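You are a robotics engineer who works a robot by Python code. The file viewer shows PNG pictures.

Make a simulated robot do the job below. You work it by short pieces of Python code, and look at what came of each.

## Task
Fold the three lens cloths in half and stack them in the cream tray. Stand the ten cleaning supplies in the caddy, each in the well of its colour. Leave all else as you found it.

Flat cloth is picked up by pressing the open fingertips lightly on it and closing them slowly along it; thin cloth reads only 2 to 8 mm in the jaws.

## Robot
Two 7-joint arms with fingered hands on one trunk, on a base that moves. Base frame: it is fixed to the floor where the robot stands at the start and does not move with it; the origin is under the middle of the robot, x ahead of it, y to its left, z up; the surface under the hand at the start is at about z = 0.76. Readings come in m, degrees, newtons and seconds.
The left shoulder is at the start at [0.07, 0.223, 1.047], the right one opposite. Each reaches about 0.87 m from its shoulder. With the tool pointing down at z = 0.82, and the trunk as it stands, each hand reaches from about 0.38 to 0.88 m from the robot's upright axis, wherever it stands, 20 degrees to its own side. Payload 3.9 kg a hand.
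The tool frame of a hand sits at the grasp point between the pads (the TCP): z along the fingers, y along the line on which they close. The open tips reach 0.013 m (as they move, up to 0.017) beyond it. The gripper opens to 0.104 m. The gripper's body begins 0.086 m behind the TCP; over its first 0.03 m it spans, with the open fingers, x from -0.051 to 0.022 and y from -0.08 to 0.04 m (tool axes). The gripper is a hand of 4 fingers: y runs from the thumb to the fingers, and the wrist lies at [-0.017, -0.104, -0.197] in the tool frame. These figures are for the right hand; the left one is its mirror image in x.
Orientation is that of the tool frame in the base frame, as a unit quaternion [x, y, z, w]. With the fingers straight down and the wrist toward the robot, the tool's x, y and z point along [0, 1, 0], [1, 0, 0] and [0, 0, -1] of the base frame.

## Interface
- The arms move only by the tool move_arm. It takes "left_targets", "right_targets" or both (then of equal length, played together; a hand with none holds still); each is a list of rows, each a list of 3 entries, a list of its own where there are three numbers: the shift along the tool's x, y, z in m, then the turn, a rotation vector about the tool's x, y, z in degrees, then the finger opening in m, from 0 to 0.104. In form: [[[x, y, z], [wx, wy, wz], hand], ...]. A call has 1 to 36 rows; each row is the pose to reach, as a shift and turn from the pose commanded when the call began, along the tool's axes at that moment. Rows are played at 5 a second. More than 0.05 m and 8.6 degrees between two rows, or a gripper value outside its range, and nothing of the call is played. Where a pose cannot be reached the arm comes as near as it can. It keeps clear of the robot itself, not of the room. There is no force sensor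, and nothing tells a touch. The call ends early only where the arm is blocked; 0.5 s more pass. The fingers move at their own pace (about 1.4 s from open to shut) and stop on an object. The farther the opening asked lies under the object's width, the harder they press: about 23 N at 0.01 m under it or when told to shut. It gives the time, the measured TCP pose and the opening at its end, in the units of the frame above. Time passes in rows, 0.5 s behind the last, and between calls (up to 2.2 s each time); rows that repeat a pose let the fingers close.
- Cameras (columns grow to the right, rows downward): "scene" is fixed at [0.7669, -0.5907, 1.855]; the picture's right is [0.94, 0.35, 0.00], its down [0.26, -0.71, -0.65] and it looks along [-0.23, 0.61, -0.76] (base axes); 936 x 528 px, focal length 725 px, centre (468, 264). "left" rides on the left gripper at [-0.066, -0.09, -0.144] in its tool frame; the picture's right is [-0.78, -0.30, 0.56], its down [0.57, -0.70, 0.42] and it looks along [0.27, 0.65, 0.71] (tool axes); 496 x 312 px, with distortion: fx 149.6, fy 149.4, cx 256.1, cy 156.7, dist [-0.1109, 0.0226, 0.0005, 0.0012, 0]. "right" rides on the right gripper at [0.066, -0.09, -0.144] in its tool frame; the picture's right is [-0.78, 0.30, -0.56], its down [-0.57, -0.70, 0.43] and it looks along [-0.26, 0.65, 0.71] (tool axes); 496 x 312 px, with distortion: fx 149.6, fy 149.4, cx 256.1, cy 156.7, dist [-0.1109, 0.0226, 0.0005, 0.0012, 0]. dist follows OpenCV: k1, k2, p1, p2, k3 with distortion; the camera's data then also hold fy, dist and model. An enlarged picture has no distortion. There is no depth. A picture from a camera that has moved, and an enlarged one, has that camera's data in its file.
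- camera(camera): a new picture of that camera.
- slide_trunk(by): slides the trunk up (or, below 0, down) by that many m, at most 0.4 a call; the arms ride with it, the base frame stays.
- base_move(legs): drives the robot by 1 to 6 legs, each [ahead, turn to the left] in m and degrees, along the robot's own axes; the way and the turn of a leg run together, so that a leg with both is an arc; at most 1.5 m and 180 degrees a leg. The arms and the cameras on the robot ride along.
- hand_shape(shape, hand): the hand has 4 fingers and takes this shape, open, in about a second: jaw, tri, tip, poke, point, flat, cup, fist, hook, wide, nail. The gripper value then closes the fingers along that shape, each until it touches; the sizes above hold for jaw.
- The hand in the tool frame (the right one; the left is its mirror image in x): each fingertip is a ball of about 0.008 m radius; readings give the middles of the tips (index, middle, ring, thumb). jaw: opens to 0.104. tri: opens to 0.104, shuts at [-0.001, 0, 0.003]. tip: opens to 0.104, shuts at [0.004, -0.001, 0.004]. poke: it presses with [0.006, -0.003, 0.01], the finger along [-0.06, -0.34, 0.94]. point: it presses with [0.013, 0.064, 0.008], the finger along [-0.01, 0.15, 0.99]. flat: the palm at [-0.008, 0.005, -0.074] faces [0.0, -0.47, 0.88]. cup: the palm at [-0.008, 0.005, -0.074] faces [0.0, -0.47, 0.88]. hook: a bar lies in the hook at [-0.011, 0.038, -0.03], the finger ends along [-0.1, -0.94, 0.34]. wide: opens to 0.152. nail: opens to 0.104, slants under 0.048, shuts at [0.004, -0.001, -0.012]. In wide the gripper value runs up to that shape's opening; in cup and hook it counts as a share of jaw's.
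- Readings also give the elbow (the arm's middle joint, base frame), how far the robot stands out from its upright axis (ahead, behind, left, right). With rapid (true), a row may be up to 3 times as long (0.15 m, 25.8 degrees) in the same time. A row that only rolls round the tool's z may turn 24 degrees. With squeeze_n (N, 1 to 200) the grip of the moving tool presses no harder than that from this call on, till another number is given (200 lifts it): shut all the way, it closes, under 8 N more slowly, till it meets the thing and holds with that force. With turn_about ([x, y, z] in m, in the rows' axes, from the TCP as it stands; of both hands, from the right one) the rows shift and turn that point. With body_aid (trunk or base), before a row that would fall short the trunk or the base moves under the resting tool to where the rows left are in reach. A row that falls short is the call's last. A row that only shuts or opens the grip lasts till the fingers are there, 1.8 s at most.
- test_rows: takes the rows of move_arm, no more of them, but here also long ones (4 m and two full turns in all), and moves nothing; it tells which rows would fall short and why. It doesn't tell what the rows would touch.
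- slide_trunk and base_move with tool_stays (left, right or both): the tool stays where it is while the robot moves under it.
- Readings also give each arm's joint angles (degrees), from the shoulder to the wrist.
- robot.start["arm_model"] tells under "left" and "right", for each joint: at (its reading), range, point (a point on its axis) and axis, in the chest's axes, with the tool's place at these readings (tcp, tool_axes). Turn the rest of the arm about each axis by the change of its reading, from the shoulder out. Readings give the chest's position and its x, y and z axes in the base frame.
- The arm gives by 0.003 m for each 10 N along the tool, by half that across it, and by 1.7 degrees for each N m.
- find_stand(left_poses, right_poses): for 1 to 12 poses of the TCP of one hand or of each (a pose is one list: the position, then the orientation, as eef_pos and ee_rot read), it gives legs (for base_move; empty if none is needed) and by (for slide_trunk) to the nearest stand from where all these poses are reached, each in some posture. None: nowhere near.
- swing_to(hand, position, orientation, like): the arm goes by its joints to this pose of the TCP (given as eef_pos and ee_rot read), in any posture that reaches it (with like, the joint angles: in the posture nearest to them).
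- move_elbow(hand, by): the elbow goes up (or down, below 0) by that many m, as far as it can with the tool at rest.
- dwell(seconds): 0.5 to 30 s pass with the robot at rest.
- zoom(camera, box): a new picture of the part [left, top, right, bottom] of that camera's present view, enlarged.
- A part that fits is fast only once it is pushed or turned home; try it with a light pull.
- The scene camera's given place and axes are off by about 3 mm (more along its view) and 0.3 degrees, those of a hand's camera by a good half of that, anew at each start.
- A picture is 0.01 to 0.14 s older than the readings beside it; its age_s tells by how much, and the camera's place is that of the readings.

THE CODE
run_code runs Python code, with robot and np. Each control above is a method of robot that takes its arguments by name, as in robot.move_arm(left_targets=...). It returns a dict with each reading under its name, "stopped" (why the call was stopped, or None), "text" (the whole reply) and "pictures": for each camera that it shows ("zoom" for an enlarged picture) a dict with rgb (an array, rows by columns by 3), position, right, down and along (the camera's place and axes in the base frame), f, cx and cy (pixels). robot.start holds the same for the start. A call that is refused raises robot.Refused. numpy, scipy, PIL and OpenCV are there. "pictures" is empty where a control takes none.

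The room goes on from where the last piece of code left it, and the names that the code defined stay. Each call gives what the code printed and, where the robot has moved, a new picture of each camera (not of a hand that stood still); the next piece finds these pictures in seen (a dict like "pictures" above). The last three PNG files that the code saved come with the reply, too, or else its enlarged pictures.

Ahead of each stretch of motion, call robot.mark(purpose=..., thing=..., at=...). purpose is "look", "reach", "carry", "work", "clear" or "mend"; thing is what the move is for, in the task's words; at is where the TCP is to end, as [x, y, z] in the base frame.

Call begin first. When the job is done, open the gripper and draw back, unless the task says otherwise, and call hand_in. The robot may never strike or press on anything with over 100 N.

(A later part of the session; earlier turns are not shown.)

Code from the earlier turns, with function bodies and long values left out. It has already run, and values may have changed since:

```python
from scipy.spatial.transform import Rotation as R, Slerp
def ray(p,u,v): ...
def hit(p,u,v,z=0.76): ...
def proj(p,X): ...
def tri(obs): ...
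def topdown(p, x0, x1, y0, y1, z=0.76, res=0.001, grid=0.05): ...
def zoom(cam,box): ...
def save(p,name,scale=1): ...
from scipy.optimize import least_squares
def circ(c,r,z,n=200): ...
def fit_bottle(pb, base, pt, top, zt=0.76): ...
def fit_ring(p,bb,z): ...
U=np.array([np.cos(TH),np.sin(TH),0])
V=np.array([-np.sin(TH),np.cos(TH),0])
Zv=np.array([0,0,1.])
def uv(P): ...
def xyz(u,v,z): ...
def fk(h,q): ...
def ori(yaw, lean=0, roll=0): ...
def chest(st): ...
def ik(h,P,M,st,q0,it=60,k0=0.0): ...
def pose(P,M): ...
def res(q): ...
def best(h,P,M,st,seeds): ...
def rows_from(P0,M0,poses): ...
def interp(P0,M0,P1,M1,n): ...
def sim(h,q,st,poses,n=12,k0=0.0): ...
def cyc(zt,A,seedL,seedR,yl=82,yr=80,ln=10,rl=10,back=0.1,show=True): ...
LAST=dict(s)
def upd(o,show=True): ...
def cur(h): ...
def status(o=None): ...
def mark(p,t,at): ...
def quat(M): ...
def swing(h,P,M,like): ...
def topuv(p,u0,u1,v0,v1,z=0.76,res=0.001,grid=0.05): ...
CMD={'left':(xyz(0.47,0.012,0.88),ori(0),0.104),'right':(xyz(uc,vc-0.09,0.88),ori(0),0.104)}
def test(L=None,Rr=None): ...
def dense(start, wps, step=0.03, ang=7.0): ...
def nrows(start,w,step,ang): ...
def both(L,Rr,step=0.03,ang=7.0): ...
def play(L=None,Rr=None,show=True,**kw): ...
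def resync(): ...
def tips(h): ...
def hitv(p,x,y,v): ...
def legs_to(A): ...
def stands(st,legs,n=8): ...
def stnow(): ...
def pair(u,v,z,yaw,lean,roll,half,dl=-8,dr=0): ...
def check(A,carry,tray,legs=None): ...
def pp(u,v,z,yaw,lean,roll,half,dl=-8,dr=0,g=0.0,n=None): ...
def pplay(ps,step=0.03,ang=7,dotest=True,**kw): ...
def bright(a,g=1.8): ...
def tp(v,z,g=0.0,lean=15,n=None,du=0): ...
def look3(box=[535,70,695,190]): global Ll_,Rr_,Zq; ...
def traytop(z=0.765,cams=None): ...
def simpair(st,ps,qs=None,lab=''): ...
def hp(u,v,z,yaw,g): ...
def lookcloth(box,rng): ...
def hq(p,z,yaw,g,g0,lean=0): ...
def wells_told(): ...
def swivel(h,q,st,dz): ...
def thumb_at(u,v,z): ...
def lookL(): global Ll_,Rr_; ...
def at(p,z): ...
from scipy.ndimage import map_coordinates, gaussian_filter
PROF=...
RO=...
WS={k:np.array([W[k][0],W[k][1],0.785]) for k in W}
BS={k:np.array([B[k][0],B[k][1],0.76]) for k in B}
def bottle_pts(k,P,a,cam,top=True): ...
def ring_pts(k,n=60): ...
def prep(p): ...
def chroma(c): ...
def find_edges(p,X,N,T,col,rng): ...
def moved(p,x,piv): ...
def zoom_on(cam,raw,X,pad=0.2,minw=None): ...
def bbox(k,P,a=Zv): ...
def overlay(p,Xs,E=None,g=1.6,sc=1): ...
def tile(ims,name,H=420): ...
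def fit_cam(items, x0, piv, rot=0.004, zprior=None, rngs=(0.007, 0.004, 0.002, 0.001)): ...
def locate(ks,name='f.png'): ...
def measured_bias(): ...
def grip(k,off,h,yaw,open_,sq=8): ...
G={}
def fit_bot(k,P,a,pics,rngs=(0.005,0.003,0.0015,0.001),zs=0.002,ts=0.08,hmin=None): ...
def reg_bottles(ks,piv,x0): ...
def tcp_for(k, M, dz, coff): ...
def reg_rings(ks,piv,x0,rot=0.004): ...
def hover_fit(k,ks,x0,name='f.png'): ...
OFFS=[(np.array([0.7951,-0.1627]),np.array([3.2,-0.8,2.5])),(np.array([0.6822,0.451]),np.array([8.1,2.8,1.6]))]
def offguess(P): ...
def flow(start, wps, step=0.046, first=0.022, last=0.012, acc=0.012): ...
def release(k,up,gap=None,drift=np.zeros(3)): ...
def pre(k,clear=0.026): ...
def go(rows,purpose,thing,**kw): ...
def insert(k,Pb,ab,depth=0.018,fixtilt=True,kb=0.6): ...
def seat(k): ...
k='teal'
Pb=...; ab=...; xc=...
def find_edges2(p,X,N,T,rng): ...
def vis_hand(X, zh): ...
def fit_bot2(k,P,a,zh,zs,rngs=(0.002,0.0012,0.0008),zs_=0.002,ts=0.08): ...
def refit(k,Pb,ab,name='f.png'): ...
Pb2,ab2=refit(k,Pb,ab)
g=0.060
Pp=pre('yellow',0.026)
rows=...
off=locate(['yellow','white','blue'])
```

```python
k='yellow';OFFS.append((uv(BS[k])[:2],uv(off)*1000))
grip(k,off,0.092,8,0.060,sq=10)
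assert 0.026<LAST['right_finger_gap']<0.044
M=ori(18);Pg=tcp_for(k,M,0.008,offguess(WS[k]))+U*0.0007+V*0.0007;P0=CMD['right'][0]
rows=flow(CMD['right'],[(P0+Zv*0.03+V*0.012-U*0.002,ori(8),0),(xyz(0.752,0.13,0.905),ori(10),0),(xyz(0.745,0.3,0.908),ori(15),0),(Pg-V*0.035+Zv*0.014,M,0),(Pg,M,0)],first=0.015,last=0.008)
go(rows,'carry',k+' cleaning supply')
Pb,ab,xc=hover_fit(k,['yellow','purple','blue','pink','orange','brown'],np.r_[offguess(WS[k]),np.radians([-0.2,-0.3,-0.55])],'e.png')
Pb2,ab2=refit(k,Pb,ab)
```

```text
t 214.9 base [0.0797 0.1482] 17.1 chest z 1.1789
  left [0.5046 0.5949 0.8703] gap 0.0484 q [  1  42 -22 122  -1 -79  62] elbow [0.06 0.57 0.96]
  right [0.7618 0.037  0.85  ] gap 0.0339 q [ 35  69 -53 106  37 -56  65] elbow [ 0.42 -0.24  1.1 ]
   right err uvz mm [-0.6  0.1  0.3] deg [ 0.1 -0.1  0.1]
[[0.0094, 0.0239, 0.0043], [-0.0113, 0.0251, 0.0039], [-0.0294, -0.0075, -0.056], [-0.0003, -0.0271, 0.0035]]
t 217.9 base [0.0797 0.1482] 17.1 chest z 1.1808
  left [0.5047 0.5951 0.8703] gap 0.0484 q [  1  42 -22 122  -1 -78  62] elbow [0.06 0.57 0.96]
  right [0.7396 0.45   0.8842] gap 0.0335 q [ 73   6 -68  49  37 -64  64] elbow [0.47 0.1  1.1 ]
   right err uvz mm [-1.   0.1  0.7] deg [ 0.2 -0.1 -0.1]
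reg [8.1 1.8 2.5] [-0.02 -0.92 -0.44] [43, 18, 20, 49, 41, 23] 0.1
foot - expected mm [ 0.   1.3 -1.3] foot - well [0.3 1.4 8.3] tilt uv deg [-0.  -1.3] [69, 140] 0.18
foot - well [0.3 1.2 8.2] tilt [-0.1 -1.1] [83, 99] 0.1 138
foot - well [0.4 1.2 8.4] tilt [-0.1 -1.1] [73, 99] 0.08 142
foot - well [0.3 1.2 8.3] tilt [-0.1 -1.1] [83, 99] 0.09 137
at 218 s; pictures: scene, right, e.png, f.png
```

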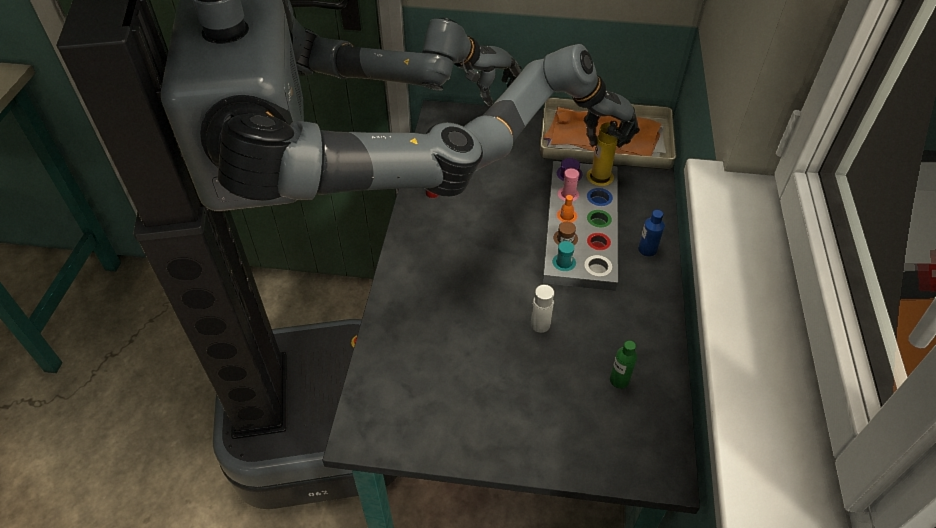

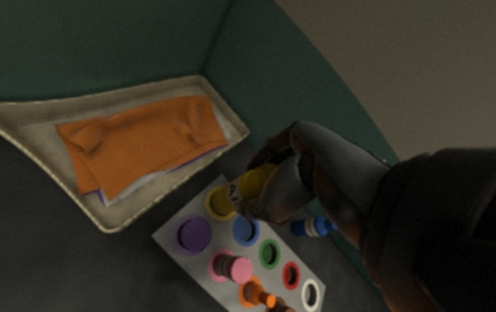

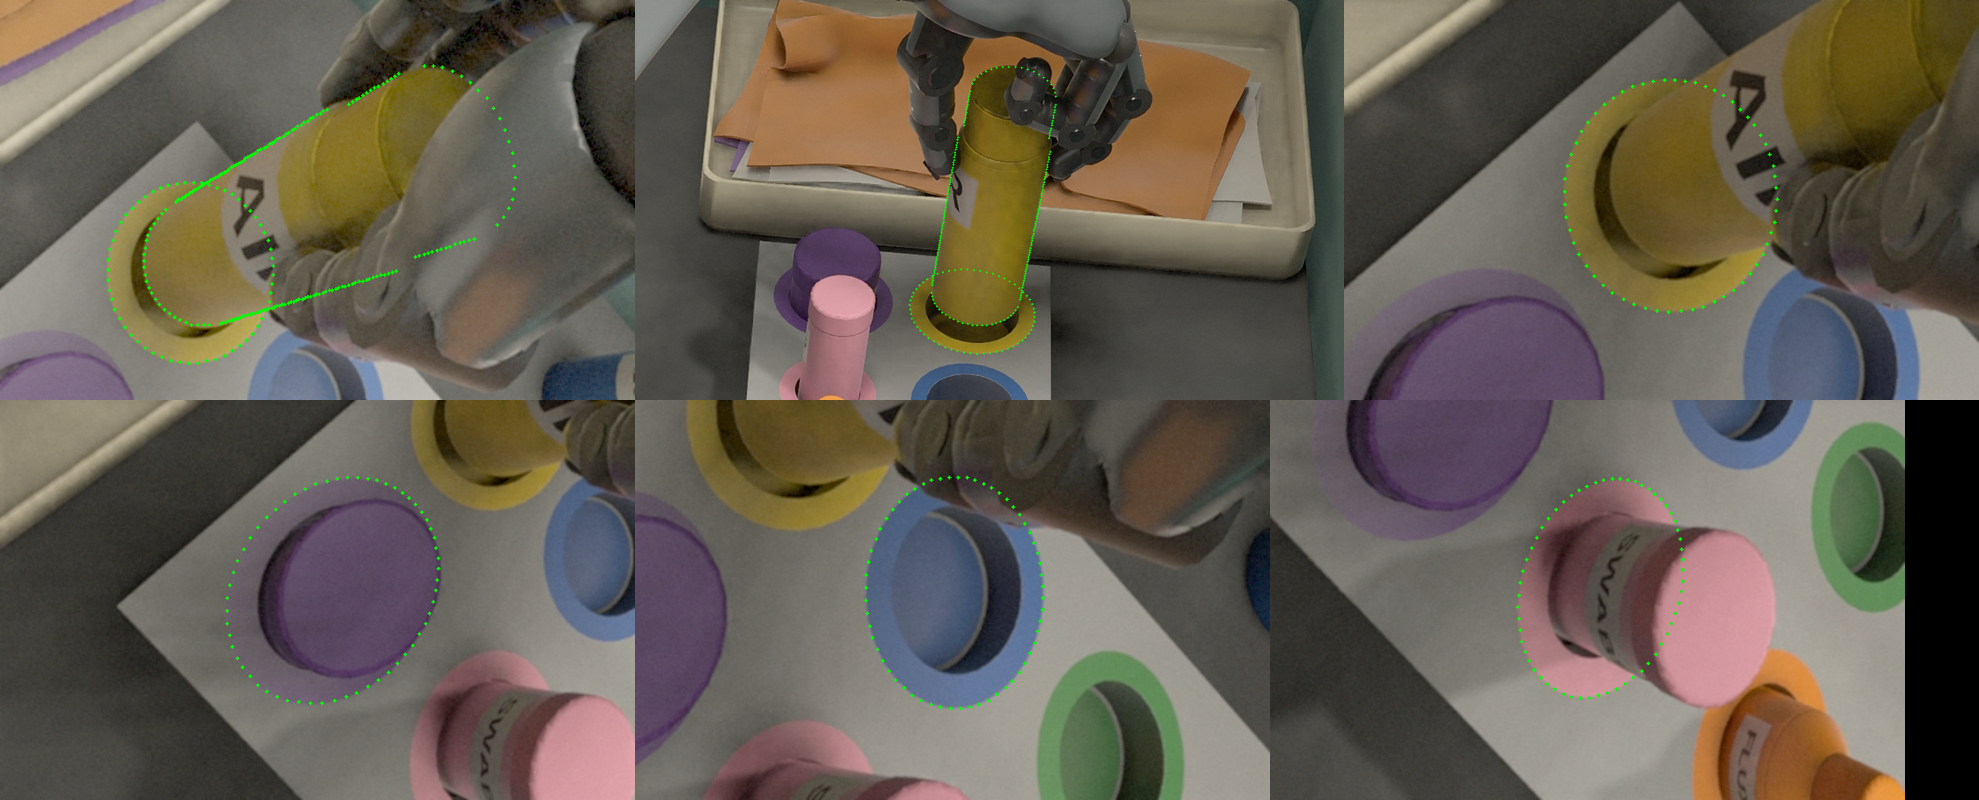

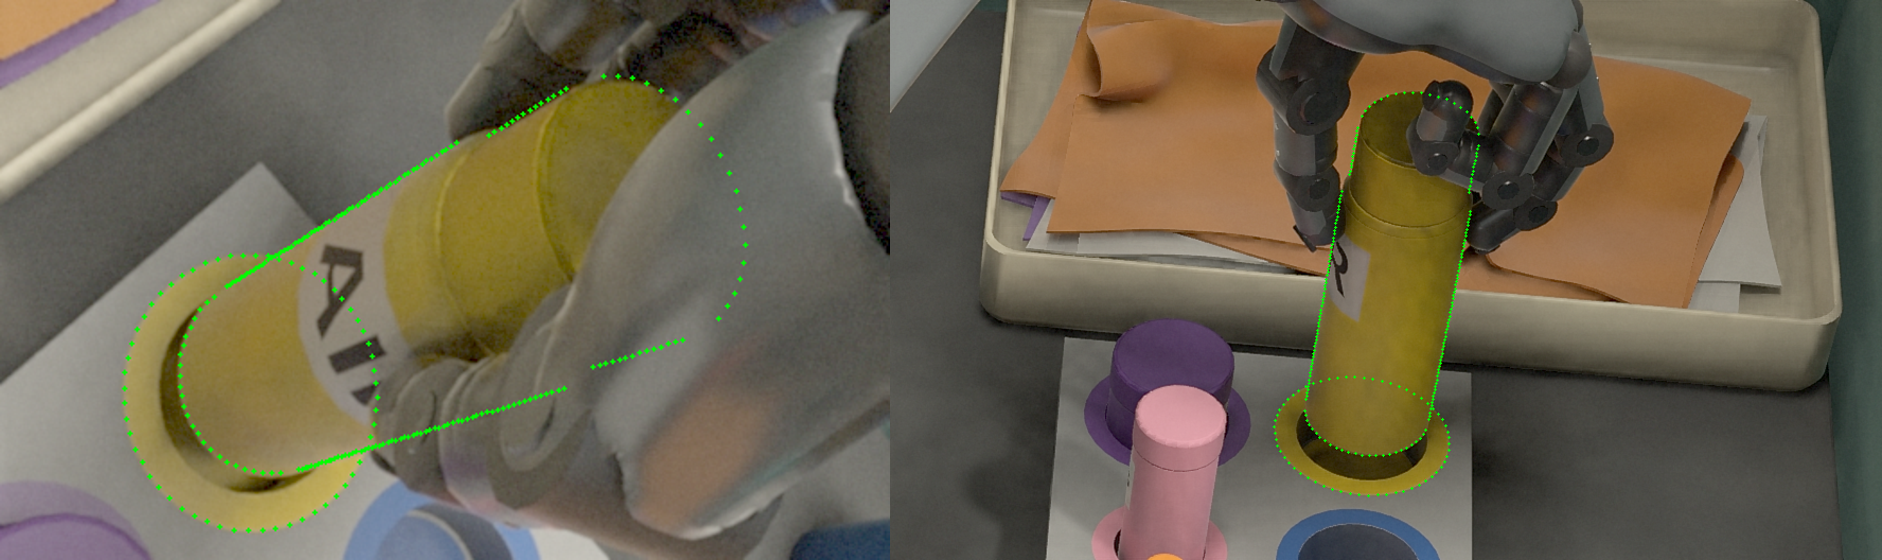

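```python
OFFS.append((uv(WS[k])[:2],uv(xc[:3])*1000))
insert(k,Pb2,ab2,fixtilt=False,kb=0.3)
```

```text
t 219.2 base [0.0797 0.1482] 17.1 chest z 1.1808
  left [0.5046 0.5951 0.8703] gap 0.0484 q [  1  42 -22 122  -1 -78  62] elbow [0.06 0.57 0.96]
  right [0.7386 0.4499 0.858 ] gap 0.0335 q [ 71   4 -69  46  36 -61  65] elbow [0.46 0.1  1.09]
   right err uvz mm [-1.3  1.2  0.8] deg [ 0.2  0.  -0.1]
[[0.009, 0.0227, 0.0038], [-0.0103, 0.0237, 0.004], [-0.0302, -0.0046, -0.0638], [-0.0003, -0.0271, 0.0035]]
at 219 s; pictures: scene, right, a.png
```

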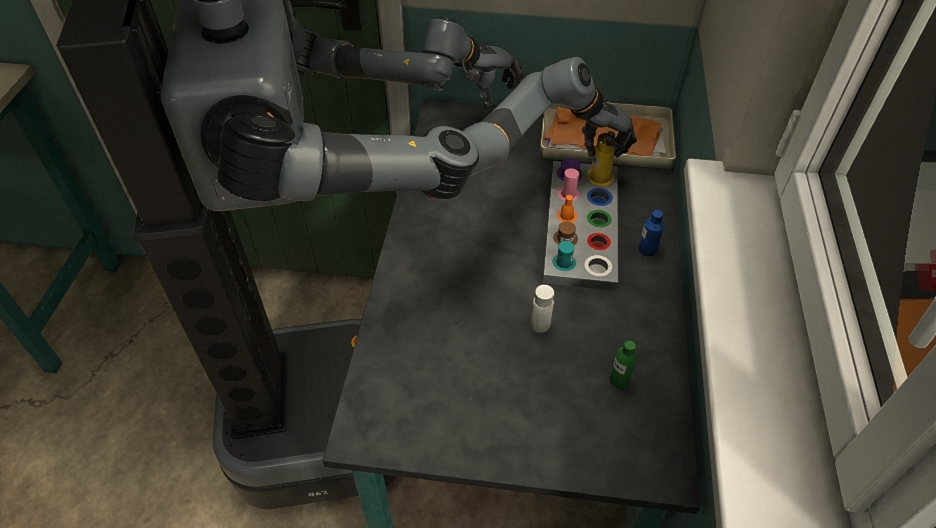

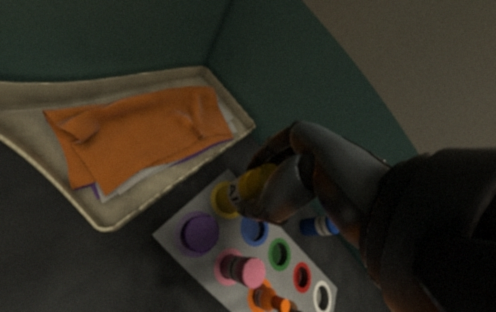

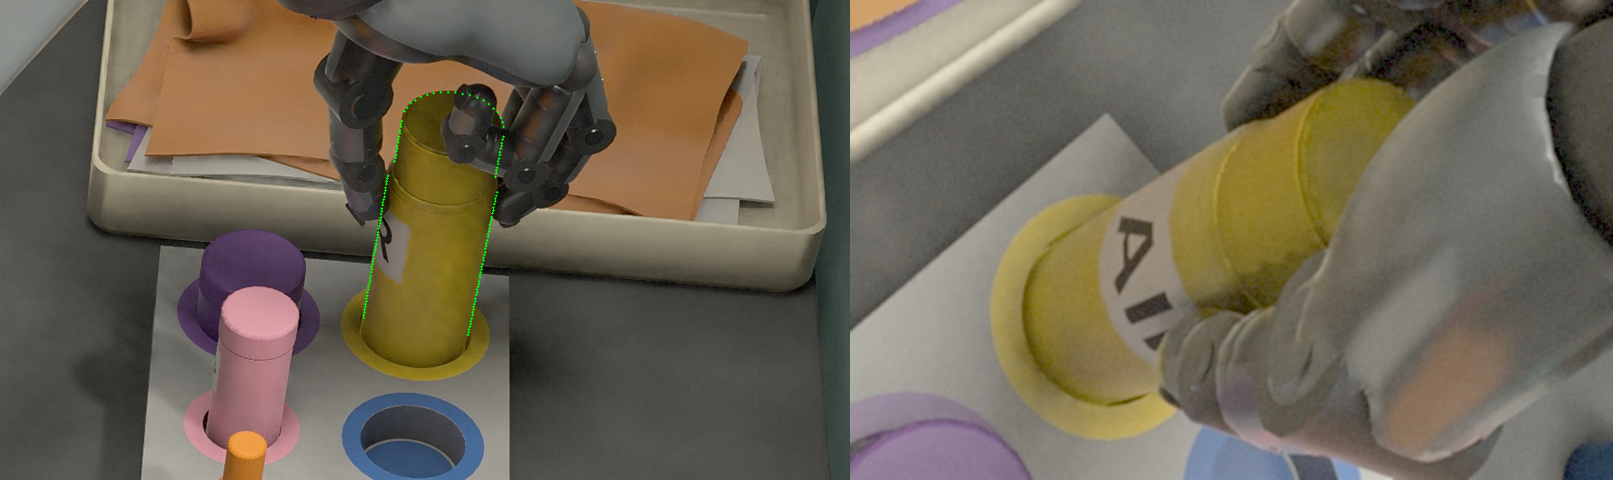

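```python
g=0.056;Pp=pre('blue',0.004);Pc,Mc,_=CMD['right'];st=(Pc+Zv*0.054,Mc,g)
dirx=-(ori(32)[:,0])
wp=[(xyz(0.757,0.415,0.913),ori(22),g),(Pp-dirx*0.075+Zv*0.026,ori(30),g),(Pp-dirx*0.02+Zv*0.01,ori(32),g),(Pp,ori(32),g)]
rows=flow(st,wp,step=0.036,last=0.01)
o=robot.test_rows(right_targets=rows_from(Pc,Mc,[st]+rows+[(Pp-Zv*0.042,ori(32),g)]));print(o['text'][:300])
if 'every row is in reach' in o['text']:
    release('yellow',0.054,gap=0.056)
    rows=flow(CMD['right'],wp,step=0.036,last=0.01)
    go(rows,'reach','blue cleaning supply')
    raw,x=reg_rings(['red','green','white','blue'],BS['blue'],np.r_[offguess(BS['blue']),np.radians([-0.2,-0.3,-0.55])])[:2]
    off=locate(['blue'])
    save(bright(zoom('scene',[560,90,800,290])['rgb'],1.3),'a.png')
```

```text
every row is in reach
right fingertips at the last pose, as now bent (base frame): [[0.772, 0.473, 0.822], [0.787, 0.459, 0.822], [0.78, 0.425, 0.89], [0.743, 0.431, 0.823]]
t 223.5 base [0.0797 0.1482] 17.1 chest z 1.1794
  left [0.5047 0.5948 0.8704] gap 0.0484 q [  1  42 -22 122  -1 -79  62] elbow [0.06 0.57 0.96]
  right [0.8423 0.2698 0.8671] gap 0.0558 q [ 64  32 -63  61  53 -50  32] elbow [ 0.5  -0.03  1.1 ]
   right err uvz mm [-0.6  0.  -0.1] deg [0.1 0.2 0.2]
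reg [ 7.3 -0.4  2. ] [ 0.06  0.05 -0.6 ] [3, 0, 43, 34] 0.08
scene-told uvz mm [ 6.3 -0.8  5.3] rot [ 0.03 -0.01  0.  ] n [70] err mm 0.12
at 223 s; pictures: scene, right, f.png, a.png
```

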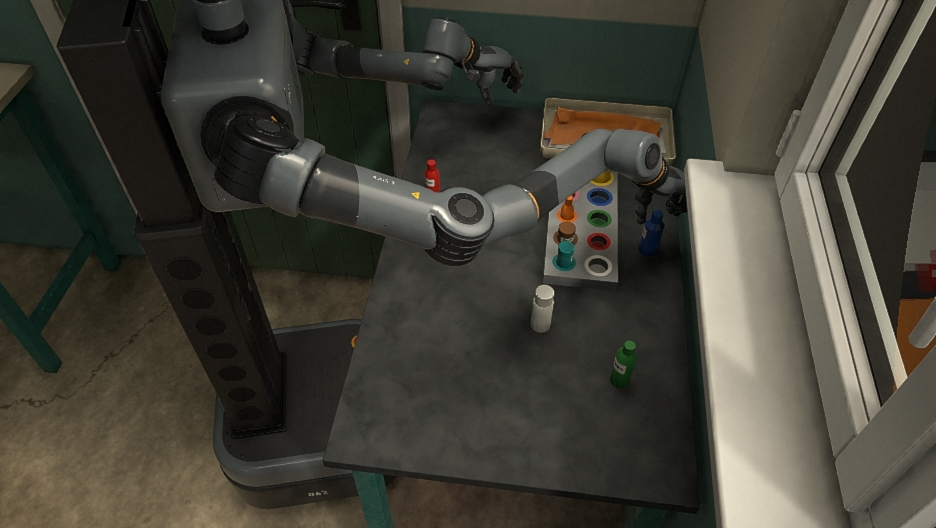

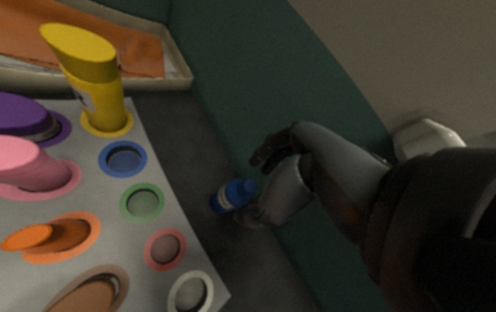

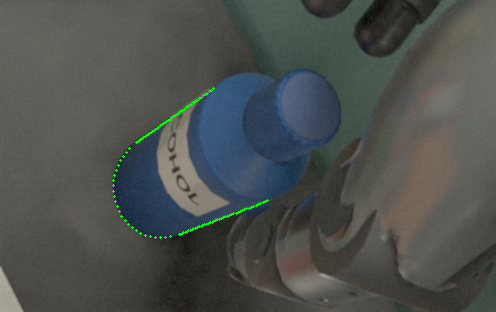

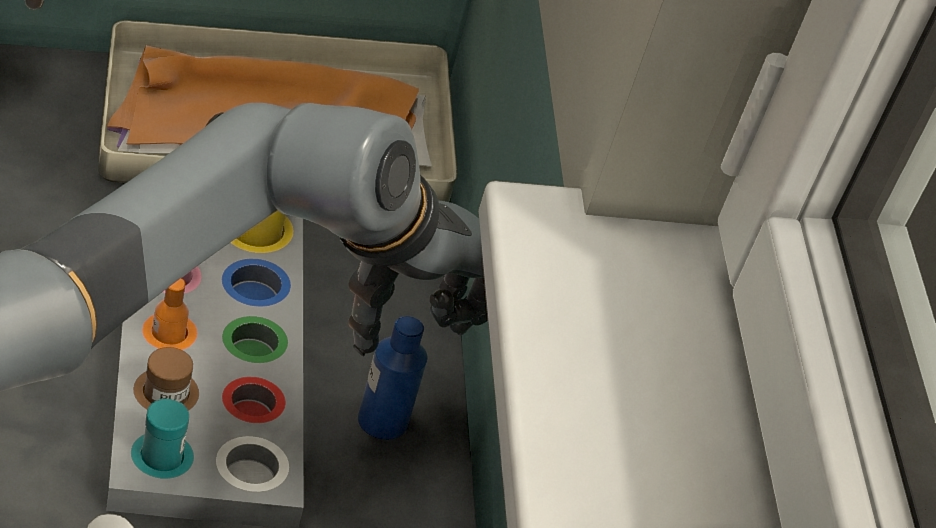

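```python
k='blue';off=U*0.0075-V*0.0006+Zv*0.002;OFFS.append((uv(BS[k])[:2],uv(off)*1000))
grip(k,off,0.069,32,0.056,sq=10)
assert 0.024<LAST['right_finger_gap']<0.040
M=ori(25);Pg=tcp_for(k,M,0.008,offguess(WS[k]))+U*0.0008+V*0.0003;P0=CMD['right'][0]
rows=flow(CMD['right'],[(P0+Zv*0.025-U*0.004+V*0.004,ori(32),0),(xyz(0.805,0.31,0.876),ori(29),0),(Pg+U*0.014-V*0.016+Zv*0.013,M,0),(Pg,M,0)],first=0.014,last=0.008,step=0.036)
go(rows,'carry',k+' cleaning supply')
Pb,ab,xc=hover_fit(k,['blue','yellow','purple','green','pink','orange','brown'],np.r_[offguess(WS[k]),np.radians([-0.2,-0.3,-0.55])],'e.png')
Pb2,ab2=refit(k,Pb,ab)
```

```text
t 225.7 base [0.0797 0.1482] 17.1 chest z 1.1794
  left [0.5048 0.595  0.8702] gap 0.0484 q [  1  42 -22 122  -1 -79  62] elbow [0.06 0.57 0.96]
  right [0.8416 0.272  0.8269] gap 0.0308 q [ 62  28 -64  56  51 -46  32] elbow [ 0.5  -0.02  1.08]
   right err uvz mm [-0.3  0.1 -0.2] deg [0.  0.1 0.2]
[[0.009, 0.022, 0.0041], [-0.0108, 0.0215, 0.0041], [-0.0303, -0.0071, -0.0567], [-0.0003, -0.0248, 0.0028]]
t 227.8 base [0.0797 0.1482] 17.1 chest z 1.1803
  left [0.5047 0.595  0.8703] gap 0.0484 q [  1  42 -22 122  -1 -78  62] elbow [0.06 0.57 0.96]
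  right [0.741  0.3857 0.8609] gap 0.0293 q [ 63  20 -66  69  34 -62  60] elbow [0.49 0.02 1.07]
   right err uvz mm [-0.5  0.3  0.8] deg [-0.2  0.1 -0.1]
reg [8.1 1.3 2.1] [-0.07 -0.93 -0.44] [0, 42, 18, 20, 42, 56, 29] 0.11
foot - expected mm [-0.1 -1.  -1.1] foot - well [ 1.  -0.7  8. ] tilt uv deg [-0.1  0.1] [8, 83] 0.11
foot - well [ 1.  -0.4  7.3] tilt [0. 1.] [64, 77] 0.1 125
foot - well [ 1.1 -0.4  7.4] tilt [-0.1  1. ] [53, 78] 0.08 111
foot - well [ 1.1 -0.4  7.4] tilt [-0.  1.] [56, 78] 0.09 114
at 228 s; pictures: scene, right, e.png, f.png
```

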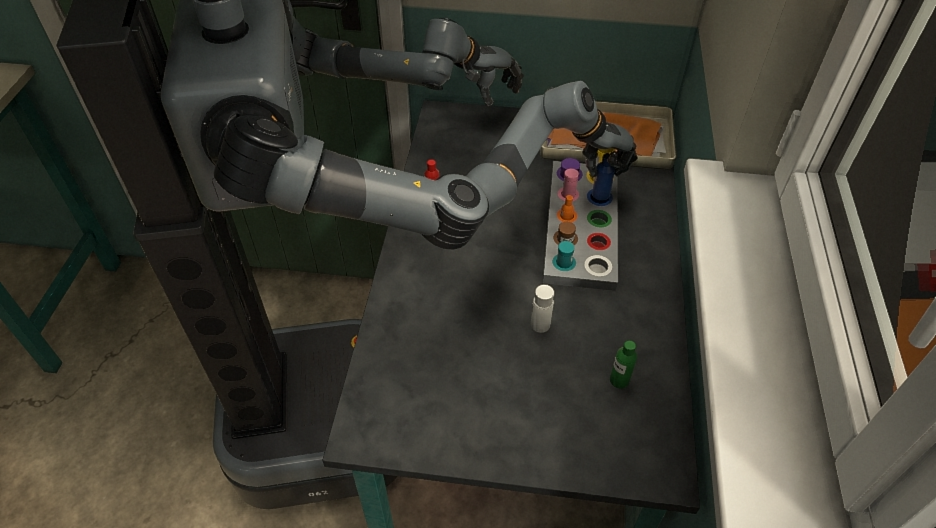

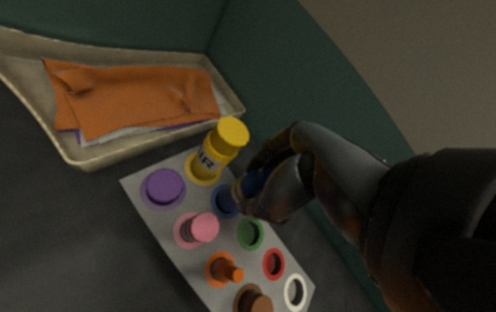

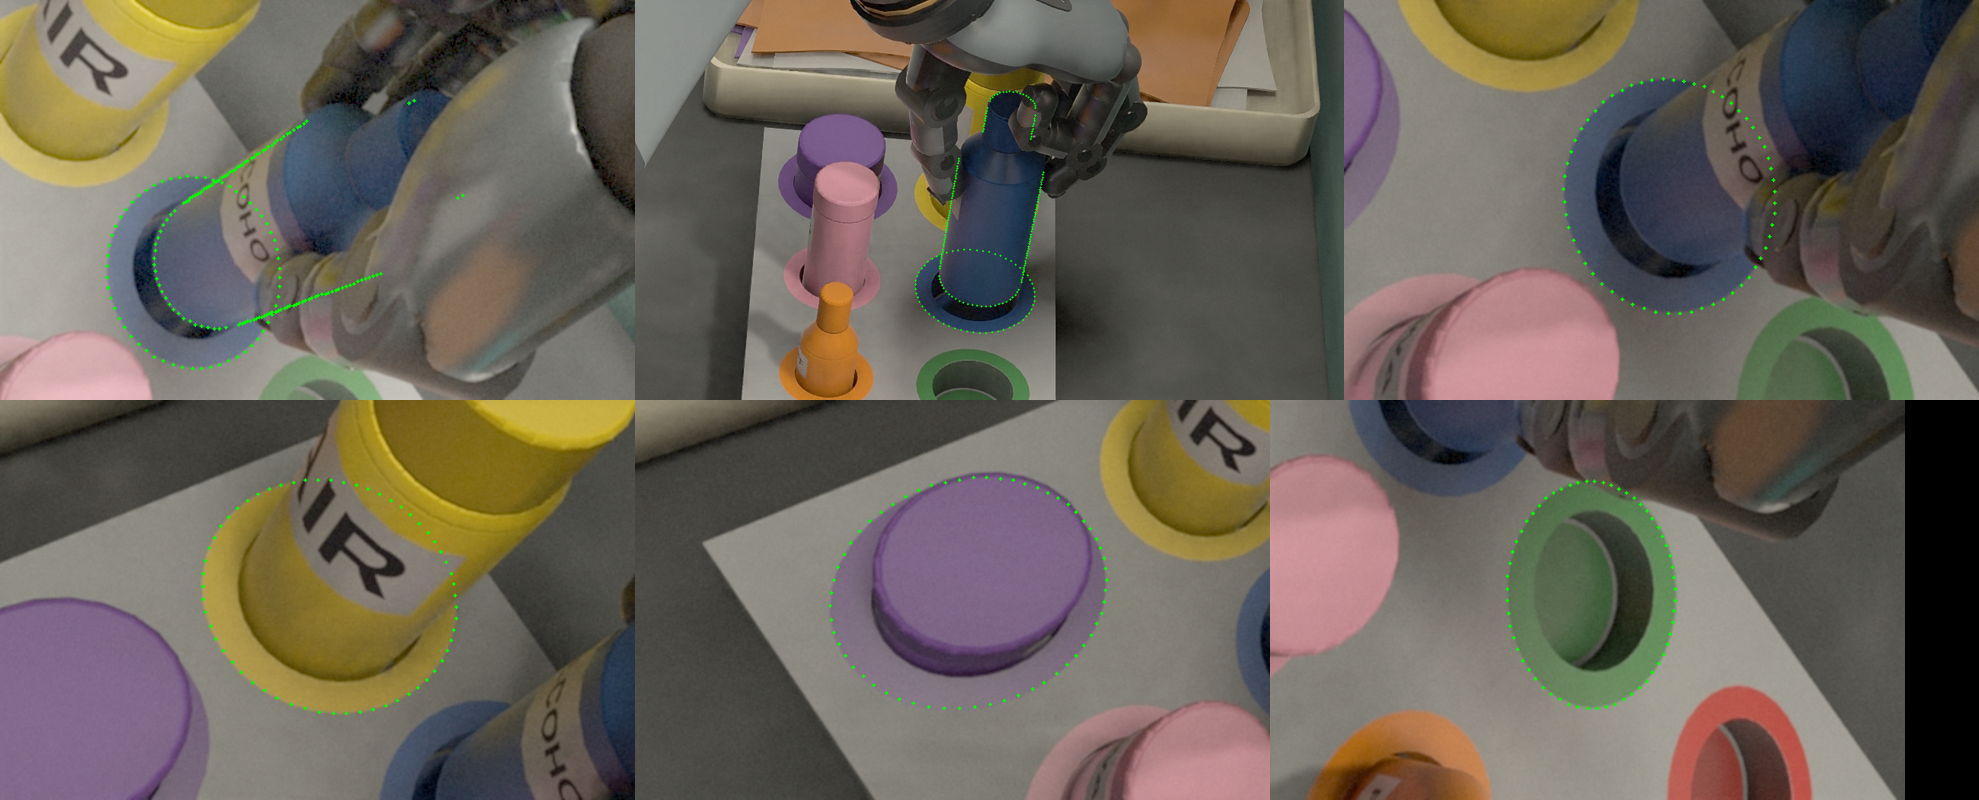

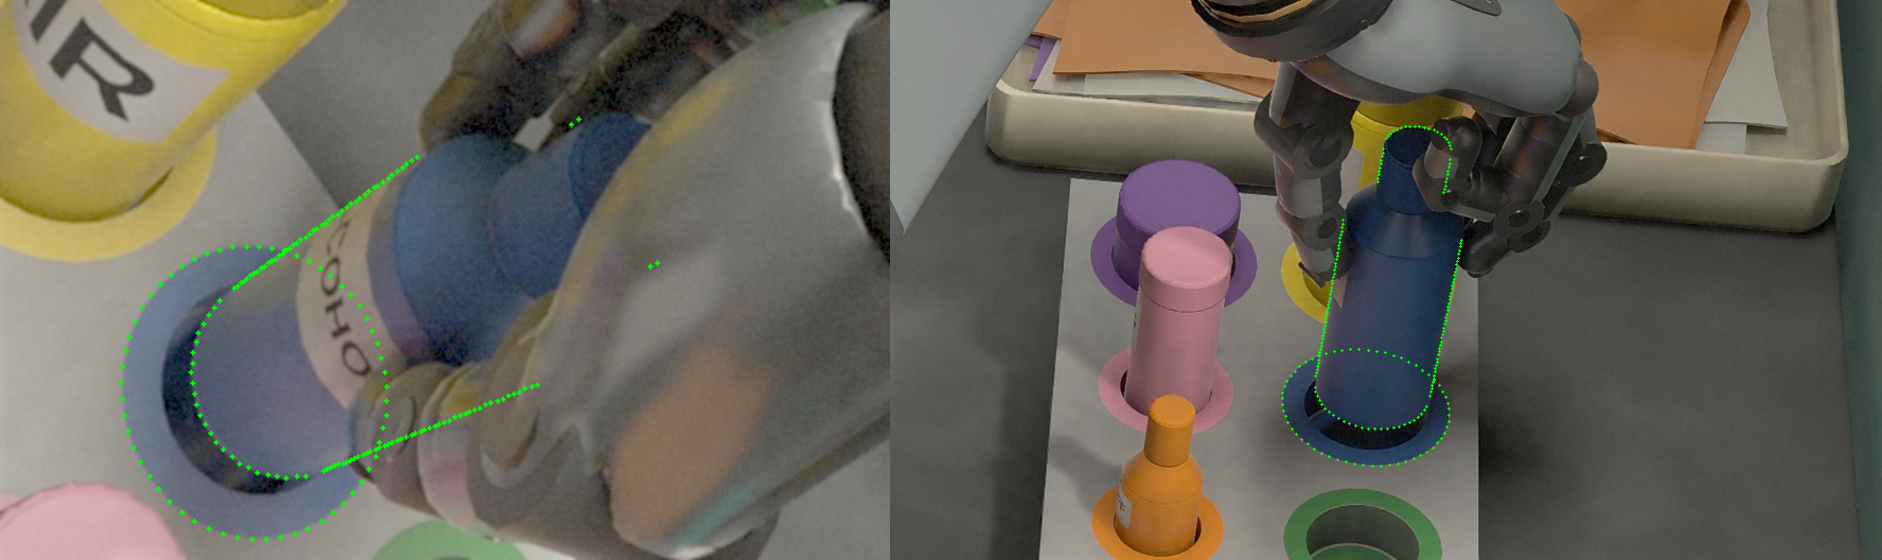

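```python
OFFS.append((uv(WS[k])[:2],uv(xc[:3])*1000))
DR=-U*0.0003+V*0.0006
insert(k,Pb2+DR,ab2,fixtilt=False,kb=0.0)
```

```text
t 229.1 base [0.0797 0.1482] 17.1 chest z 1.1803
  left [0.5048 0.595  0.8703] gap 0.0484 q [  1  42 -22 122  -1 -78  62] elbow [0.06 0.57 0.96]
  right [0.74   0.3858 0.8354] gap 0.0293 q [ 61  19 -68  66  33 -59  60] elbow [0.48 0.02 1.06]
   right err uvz mm [-0.8  0.5  0.6] deg [-0.3  0.2 -0.1]
[[0.009, 0.022, 0.0041], [-0.0108, 0.0215, 0.0041], [-0.0302, -0.0051, -0.0646], [-0.0001, -0.0244, 0.003]]
at 229 s; pictures: scene, right, a.png
```

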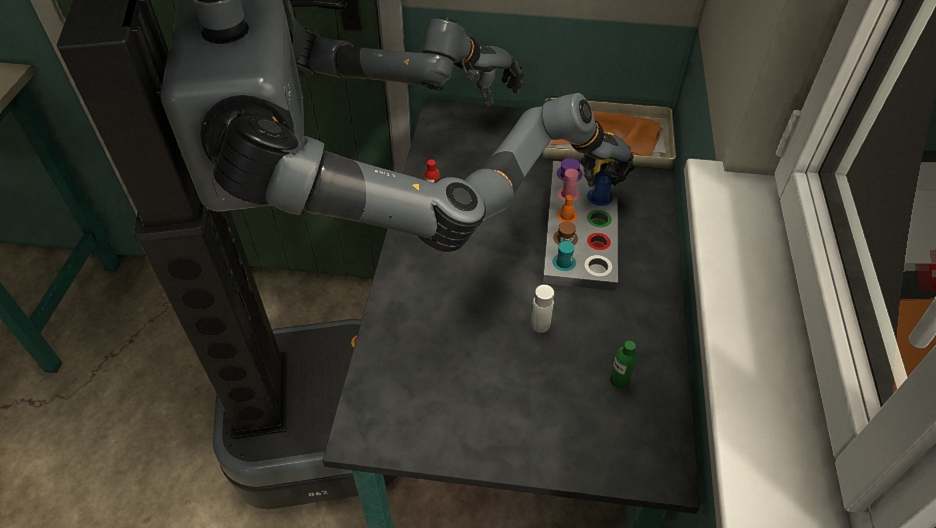

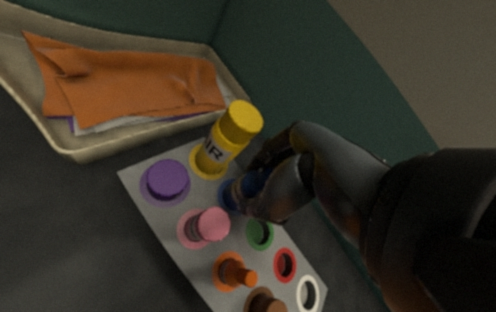

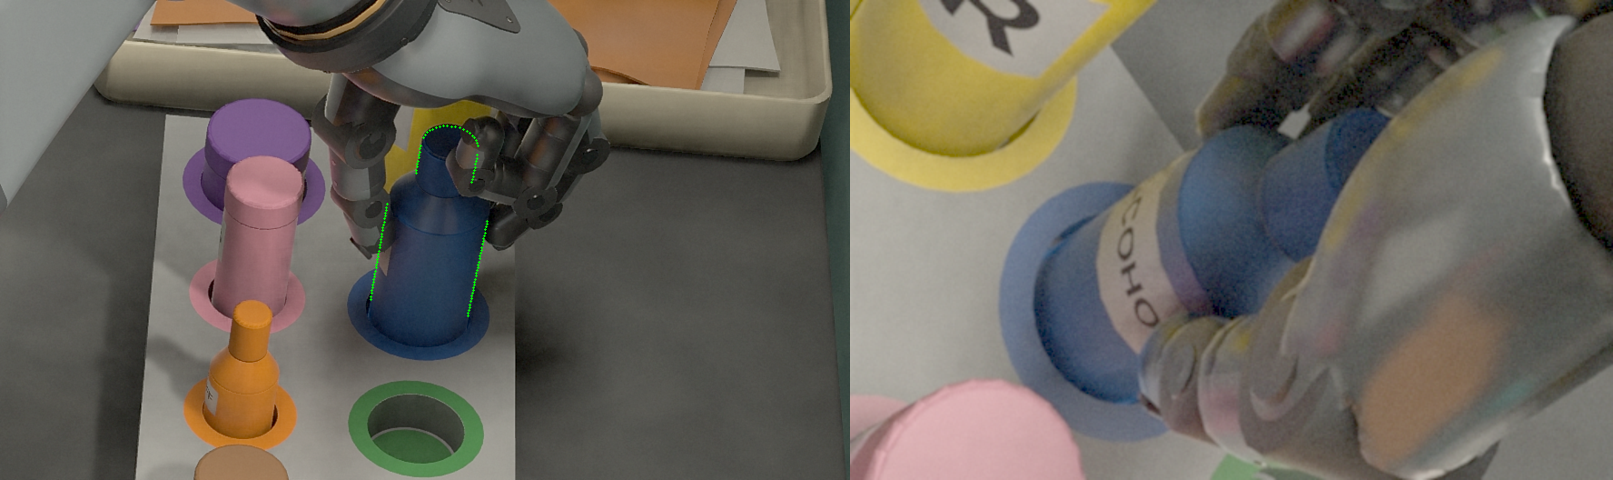

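```python
release('blue',0.055,gap=0.050)
g=0.052;Pp=pre('green',0.02)
rows=flow(CMD['right'],[(xyz(0.748,0.32,0.902),ori(23),g),(xyz(0.765,0.15,0.906),ori(17),g),(Pp+Zv*0.013+V*0.04-U*0.005,ori(11),g),(Pp,ori(10),g)])
go(rows,'reach','green cleaning supply')
off=locate(['green','white'])
```

```text
t 234.1 base [0.0797 0.1482] 17.1 chest z 1.1796
  left [0.5046 0.5947 0.8705] gap 0.0484 q [  1  42 -22 122  -1 -79  62] elbow [0.06 0.57 0.96]
  right [ 0.7869 -0.0461  0.8873] gap 0.0515 q [ 32  79 -46 103  51 -49  50] elbow [ 0.39 -0.27  1.14]
   right err uvz mm [ 0.1 -0.5 -0.1] deg [-0.1  0.1 -0. ]
scene-told uvz mm [ 4.  -1.   4.3] rot [-0.03 -0.56 -0.69] n [106, 149] err mm 0.09
at 234 s; pictures: scene, right, f.png
```

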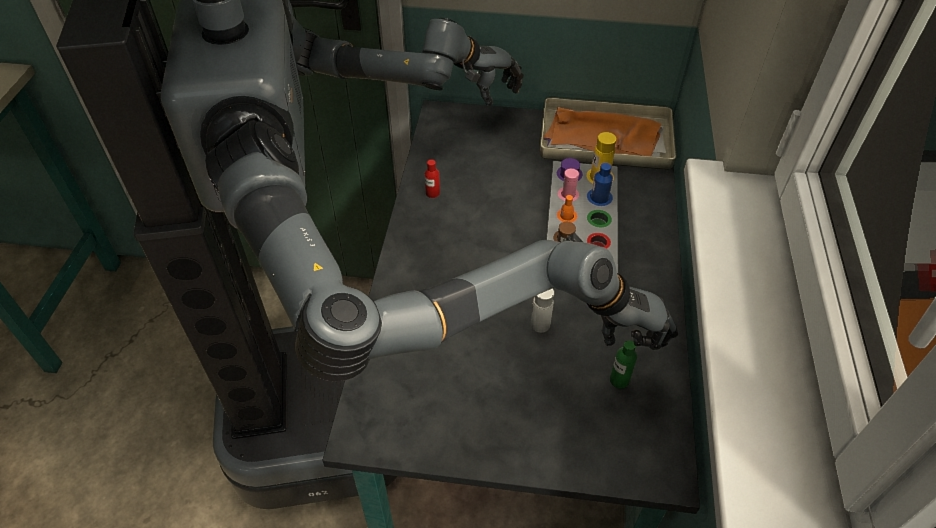

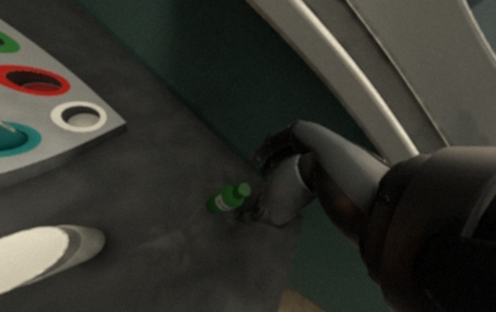

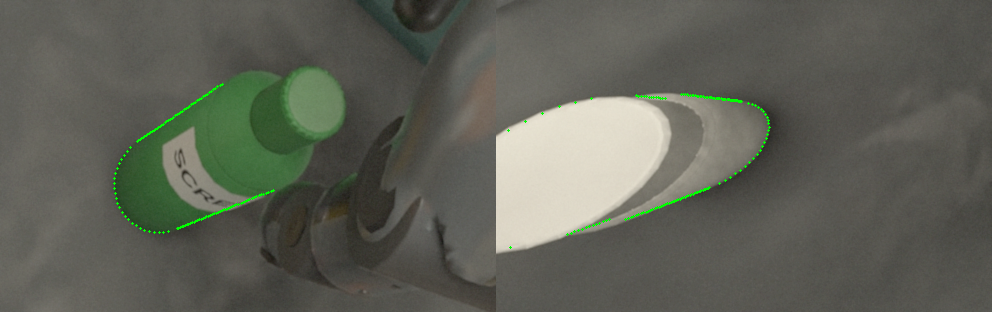

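```python
k='green';off=U*0.0044-V*0.001+Zv*0.0028;OFFS.append((uv(BS[k])[:2],uv(off)*1000))
grip(k,off,0.073,10,0.052,sq=10)
assert 0.02<LAST['right_finger_gap']<0.036
M=ori(18);Pg=tcp_for(k,M,0.008,offguess(WS[k]))+U*0.0003+V*0.0005;P0=CMD['right'][0]
rows=flow(CMD['right'],[(P0+Zv*0.028+V*0.012-U*0.003,ori(10),0),(xyz(0.765,0.07,0.882),ori(13),0),(xyz(0.748,0.2,0.886),ori(16),0),(Pg-V*0.03+Zv*0.014,M,0),(Pg,M,0)],first=0.015,last=0.008)
go(rows,'carry',k+' cleaning supply')
Pb,ab,xc=hover_fit(k,['green','red','orange','brown','pink','teal','blue'],np.r_[offguess(WS[k]),np.radians([-0.2,-0.3,-0.55])],'e.png')
Pb2,ab2=refit(k,Pb,ab)
```

```text
t 236.8 base [0.0797 0.1482] 17.1 chest z 1.1799
  left [0.5047 0.5949 0.8703] gap 0.0484 q [  1  42 -22 122  -1 -79  62] elbow [0.06 0.57 0.96]
  right [ 0.7861 -0.0439  0.8296] gap 0.0261 q [ 30  74 -50  98  44 -44  53] elbow [ 0.4  -0.26  1.11]
   right err uvz mm [-0.4 -0.4 -0.7] deg [-0.   0.2 -0. ]
[[0.0083, 0.0184, 0.0035], [-0.0115, 0.0189, 0.0039], [-0.0297, -0.007, -0.0593], [-0.0007, -0.0249, 0.003]]
t 239.6 base [0.0797 0.1482] 17.1 chest z 1.18
  left [0.5048 0.5951 0.8702] gap 0.0484 q [  1  42 -22 122  -1 -79  62] elbow [0.06 0.57 0.96]
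  right [0.7402 0.3231 0.8639] gap 0.0261 q [ 57  30 -64  82  31 -68  66] elbow [ 0.49 -0.04  1.06]
   right err uvz mm [-0.1  0.9  0.2] deg [ 0.1 -0.1 -0.1]
reg [7.4 1.2 1.7] [-0.39 -0.28 -0.58] [0, 30, 42, 44, 42, 41, 5] 0.12
foot - expected mm [-0.8  0.2  0. ] foot - well [-0.5  1.3  8.3] tilt uv deg [-0.7 -0.7] [25, 81] 0.1
foot - well [-0.4  1.3  8.1] tilt [-0.9 -0.7] [42, 80] 0.1 101
foot - well [-1.   1.5  8.1] tilt [ 1.8 -1.3] [40, 40] 0.11 70
foot - well [-0.5  0.   9.1] tilt [-0.9  0.6] [40, 72] 0.08 94
at 240 s; pictures: scene, right, e.png, f.png
```

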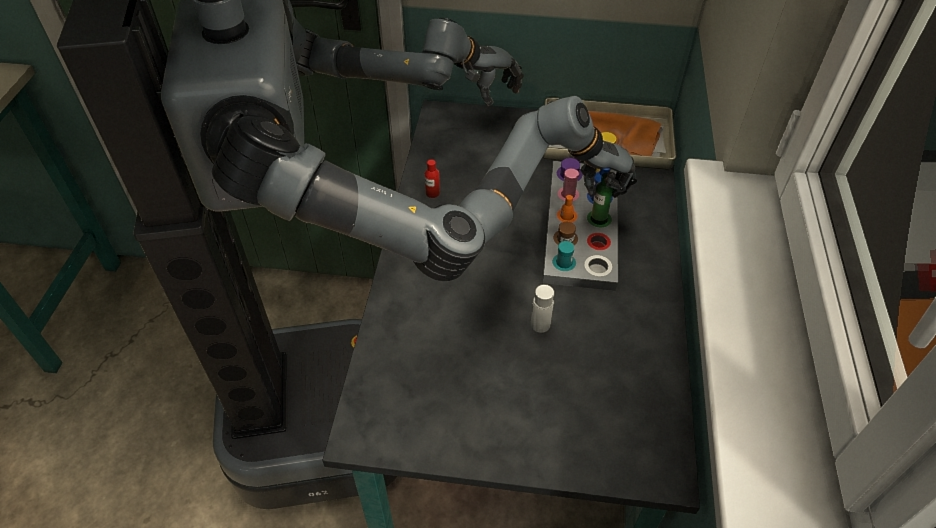

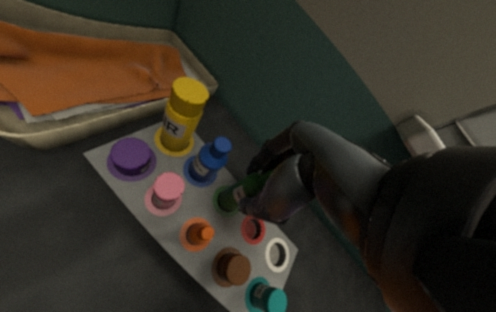

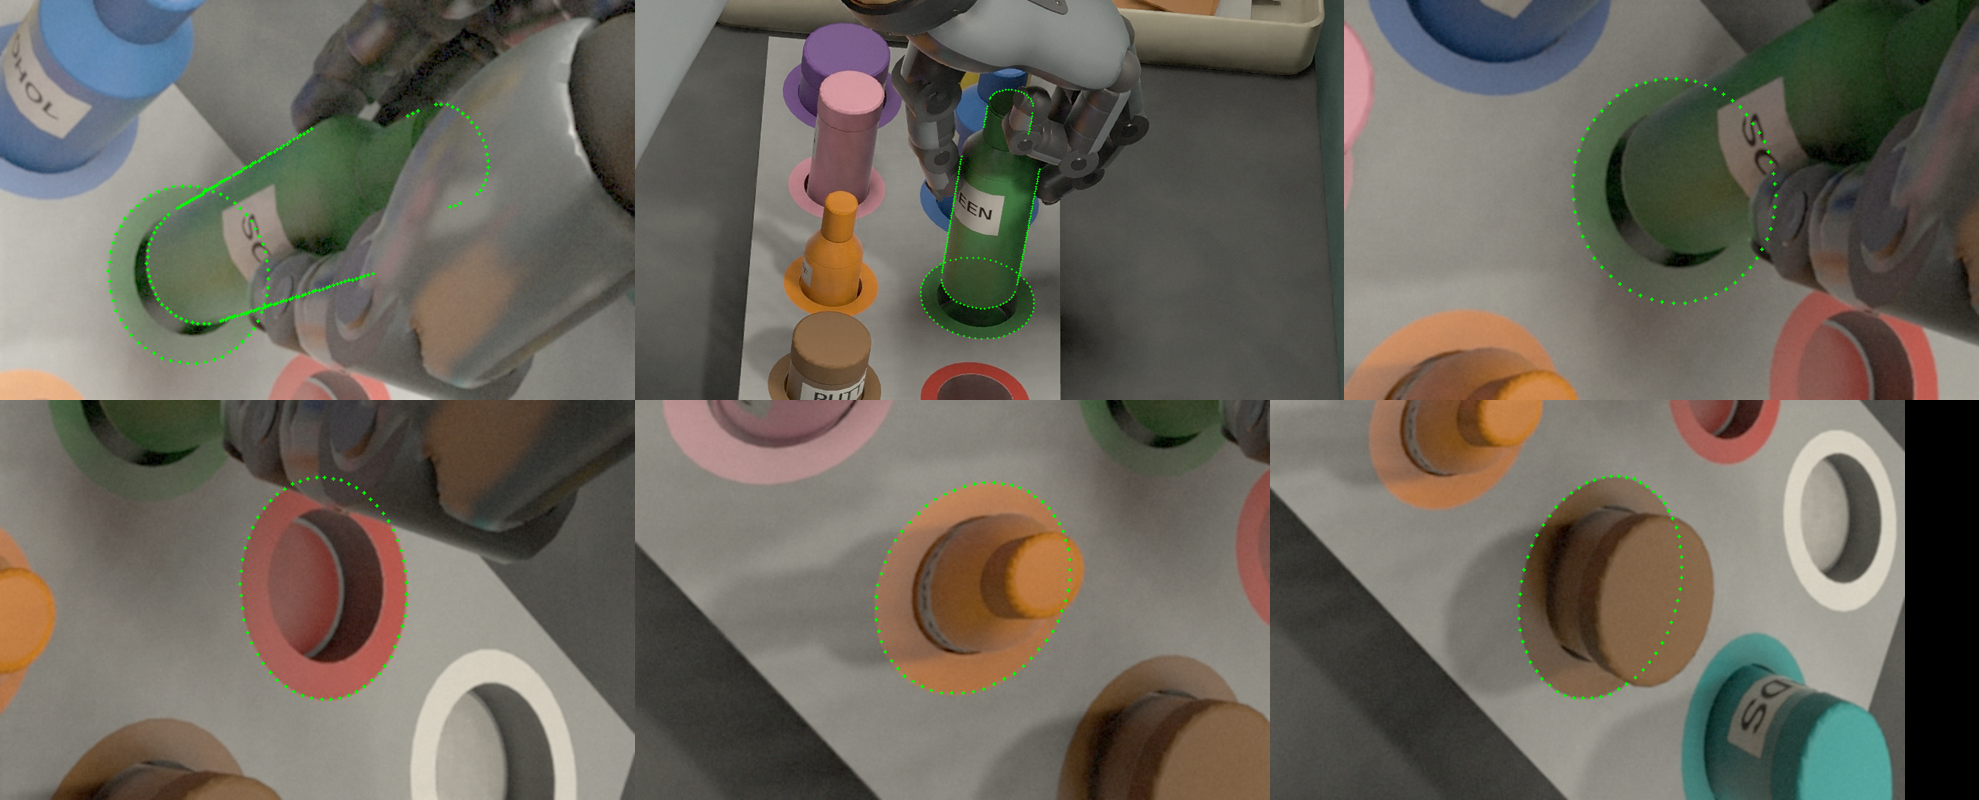

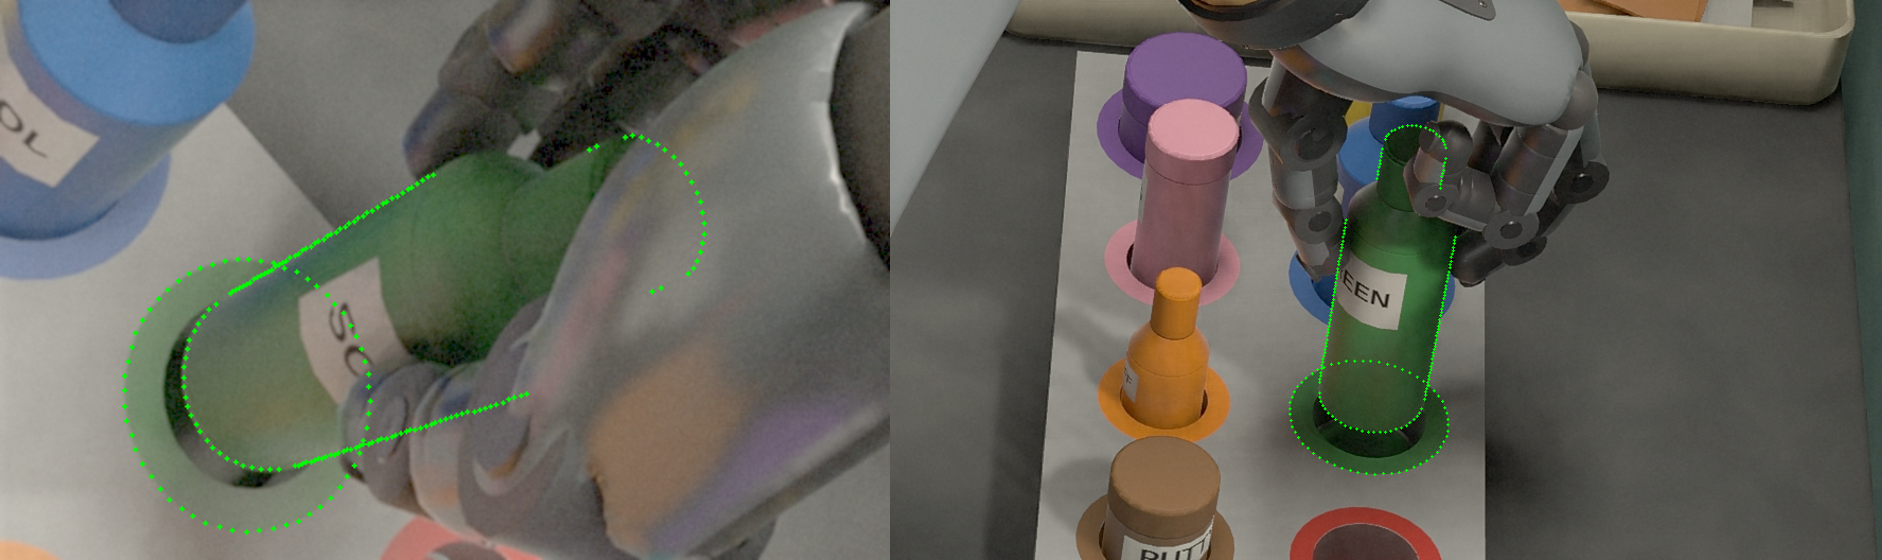

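```python
OFFS.append((uv(WS[k])[:2],uv(xc[:3])*1000))
insert(k,Pb2-U*0.0003-V*0.0002,ab2,fixtilt=False,kb=0.0)
```

```text
t 240.9 base [0.0797 0.1482] 17.1 chest z 1.18
  left [0.5048 0.595  0.8703] gap 0.0484 q [  1  42 -22 122  -1 -79  62] elbow [0.06 0.57 0.96]
  right [0.7406 0.3215 0.8382] gap 0.0261 q [ 56  28 -65  80  29 -66  66] elbow [ 0.48 -0.04  1.05]
   right err uvz mm [-0.3  0.3  0.6] deg [ 0.   0.  -0.1]
[[0.0078, 0.0178, 0.0039], [-0.0115, 0.0189, 0.0039], [-0.0299, -0.0049, -0.0642], [0.0006, -0.0242, 0.0024]]
at 241 s; pictures: scene, right, a.png
```

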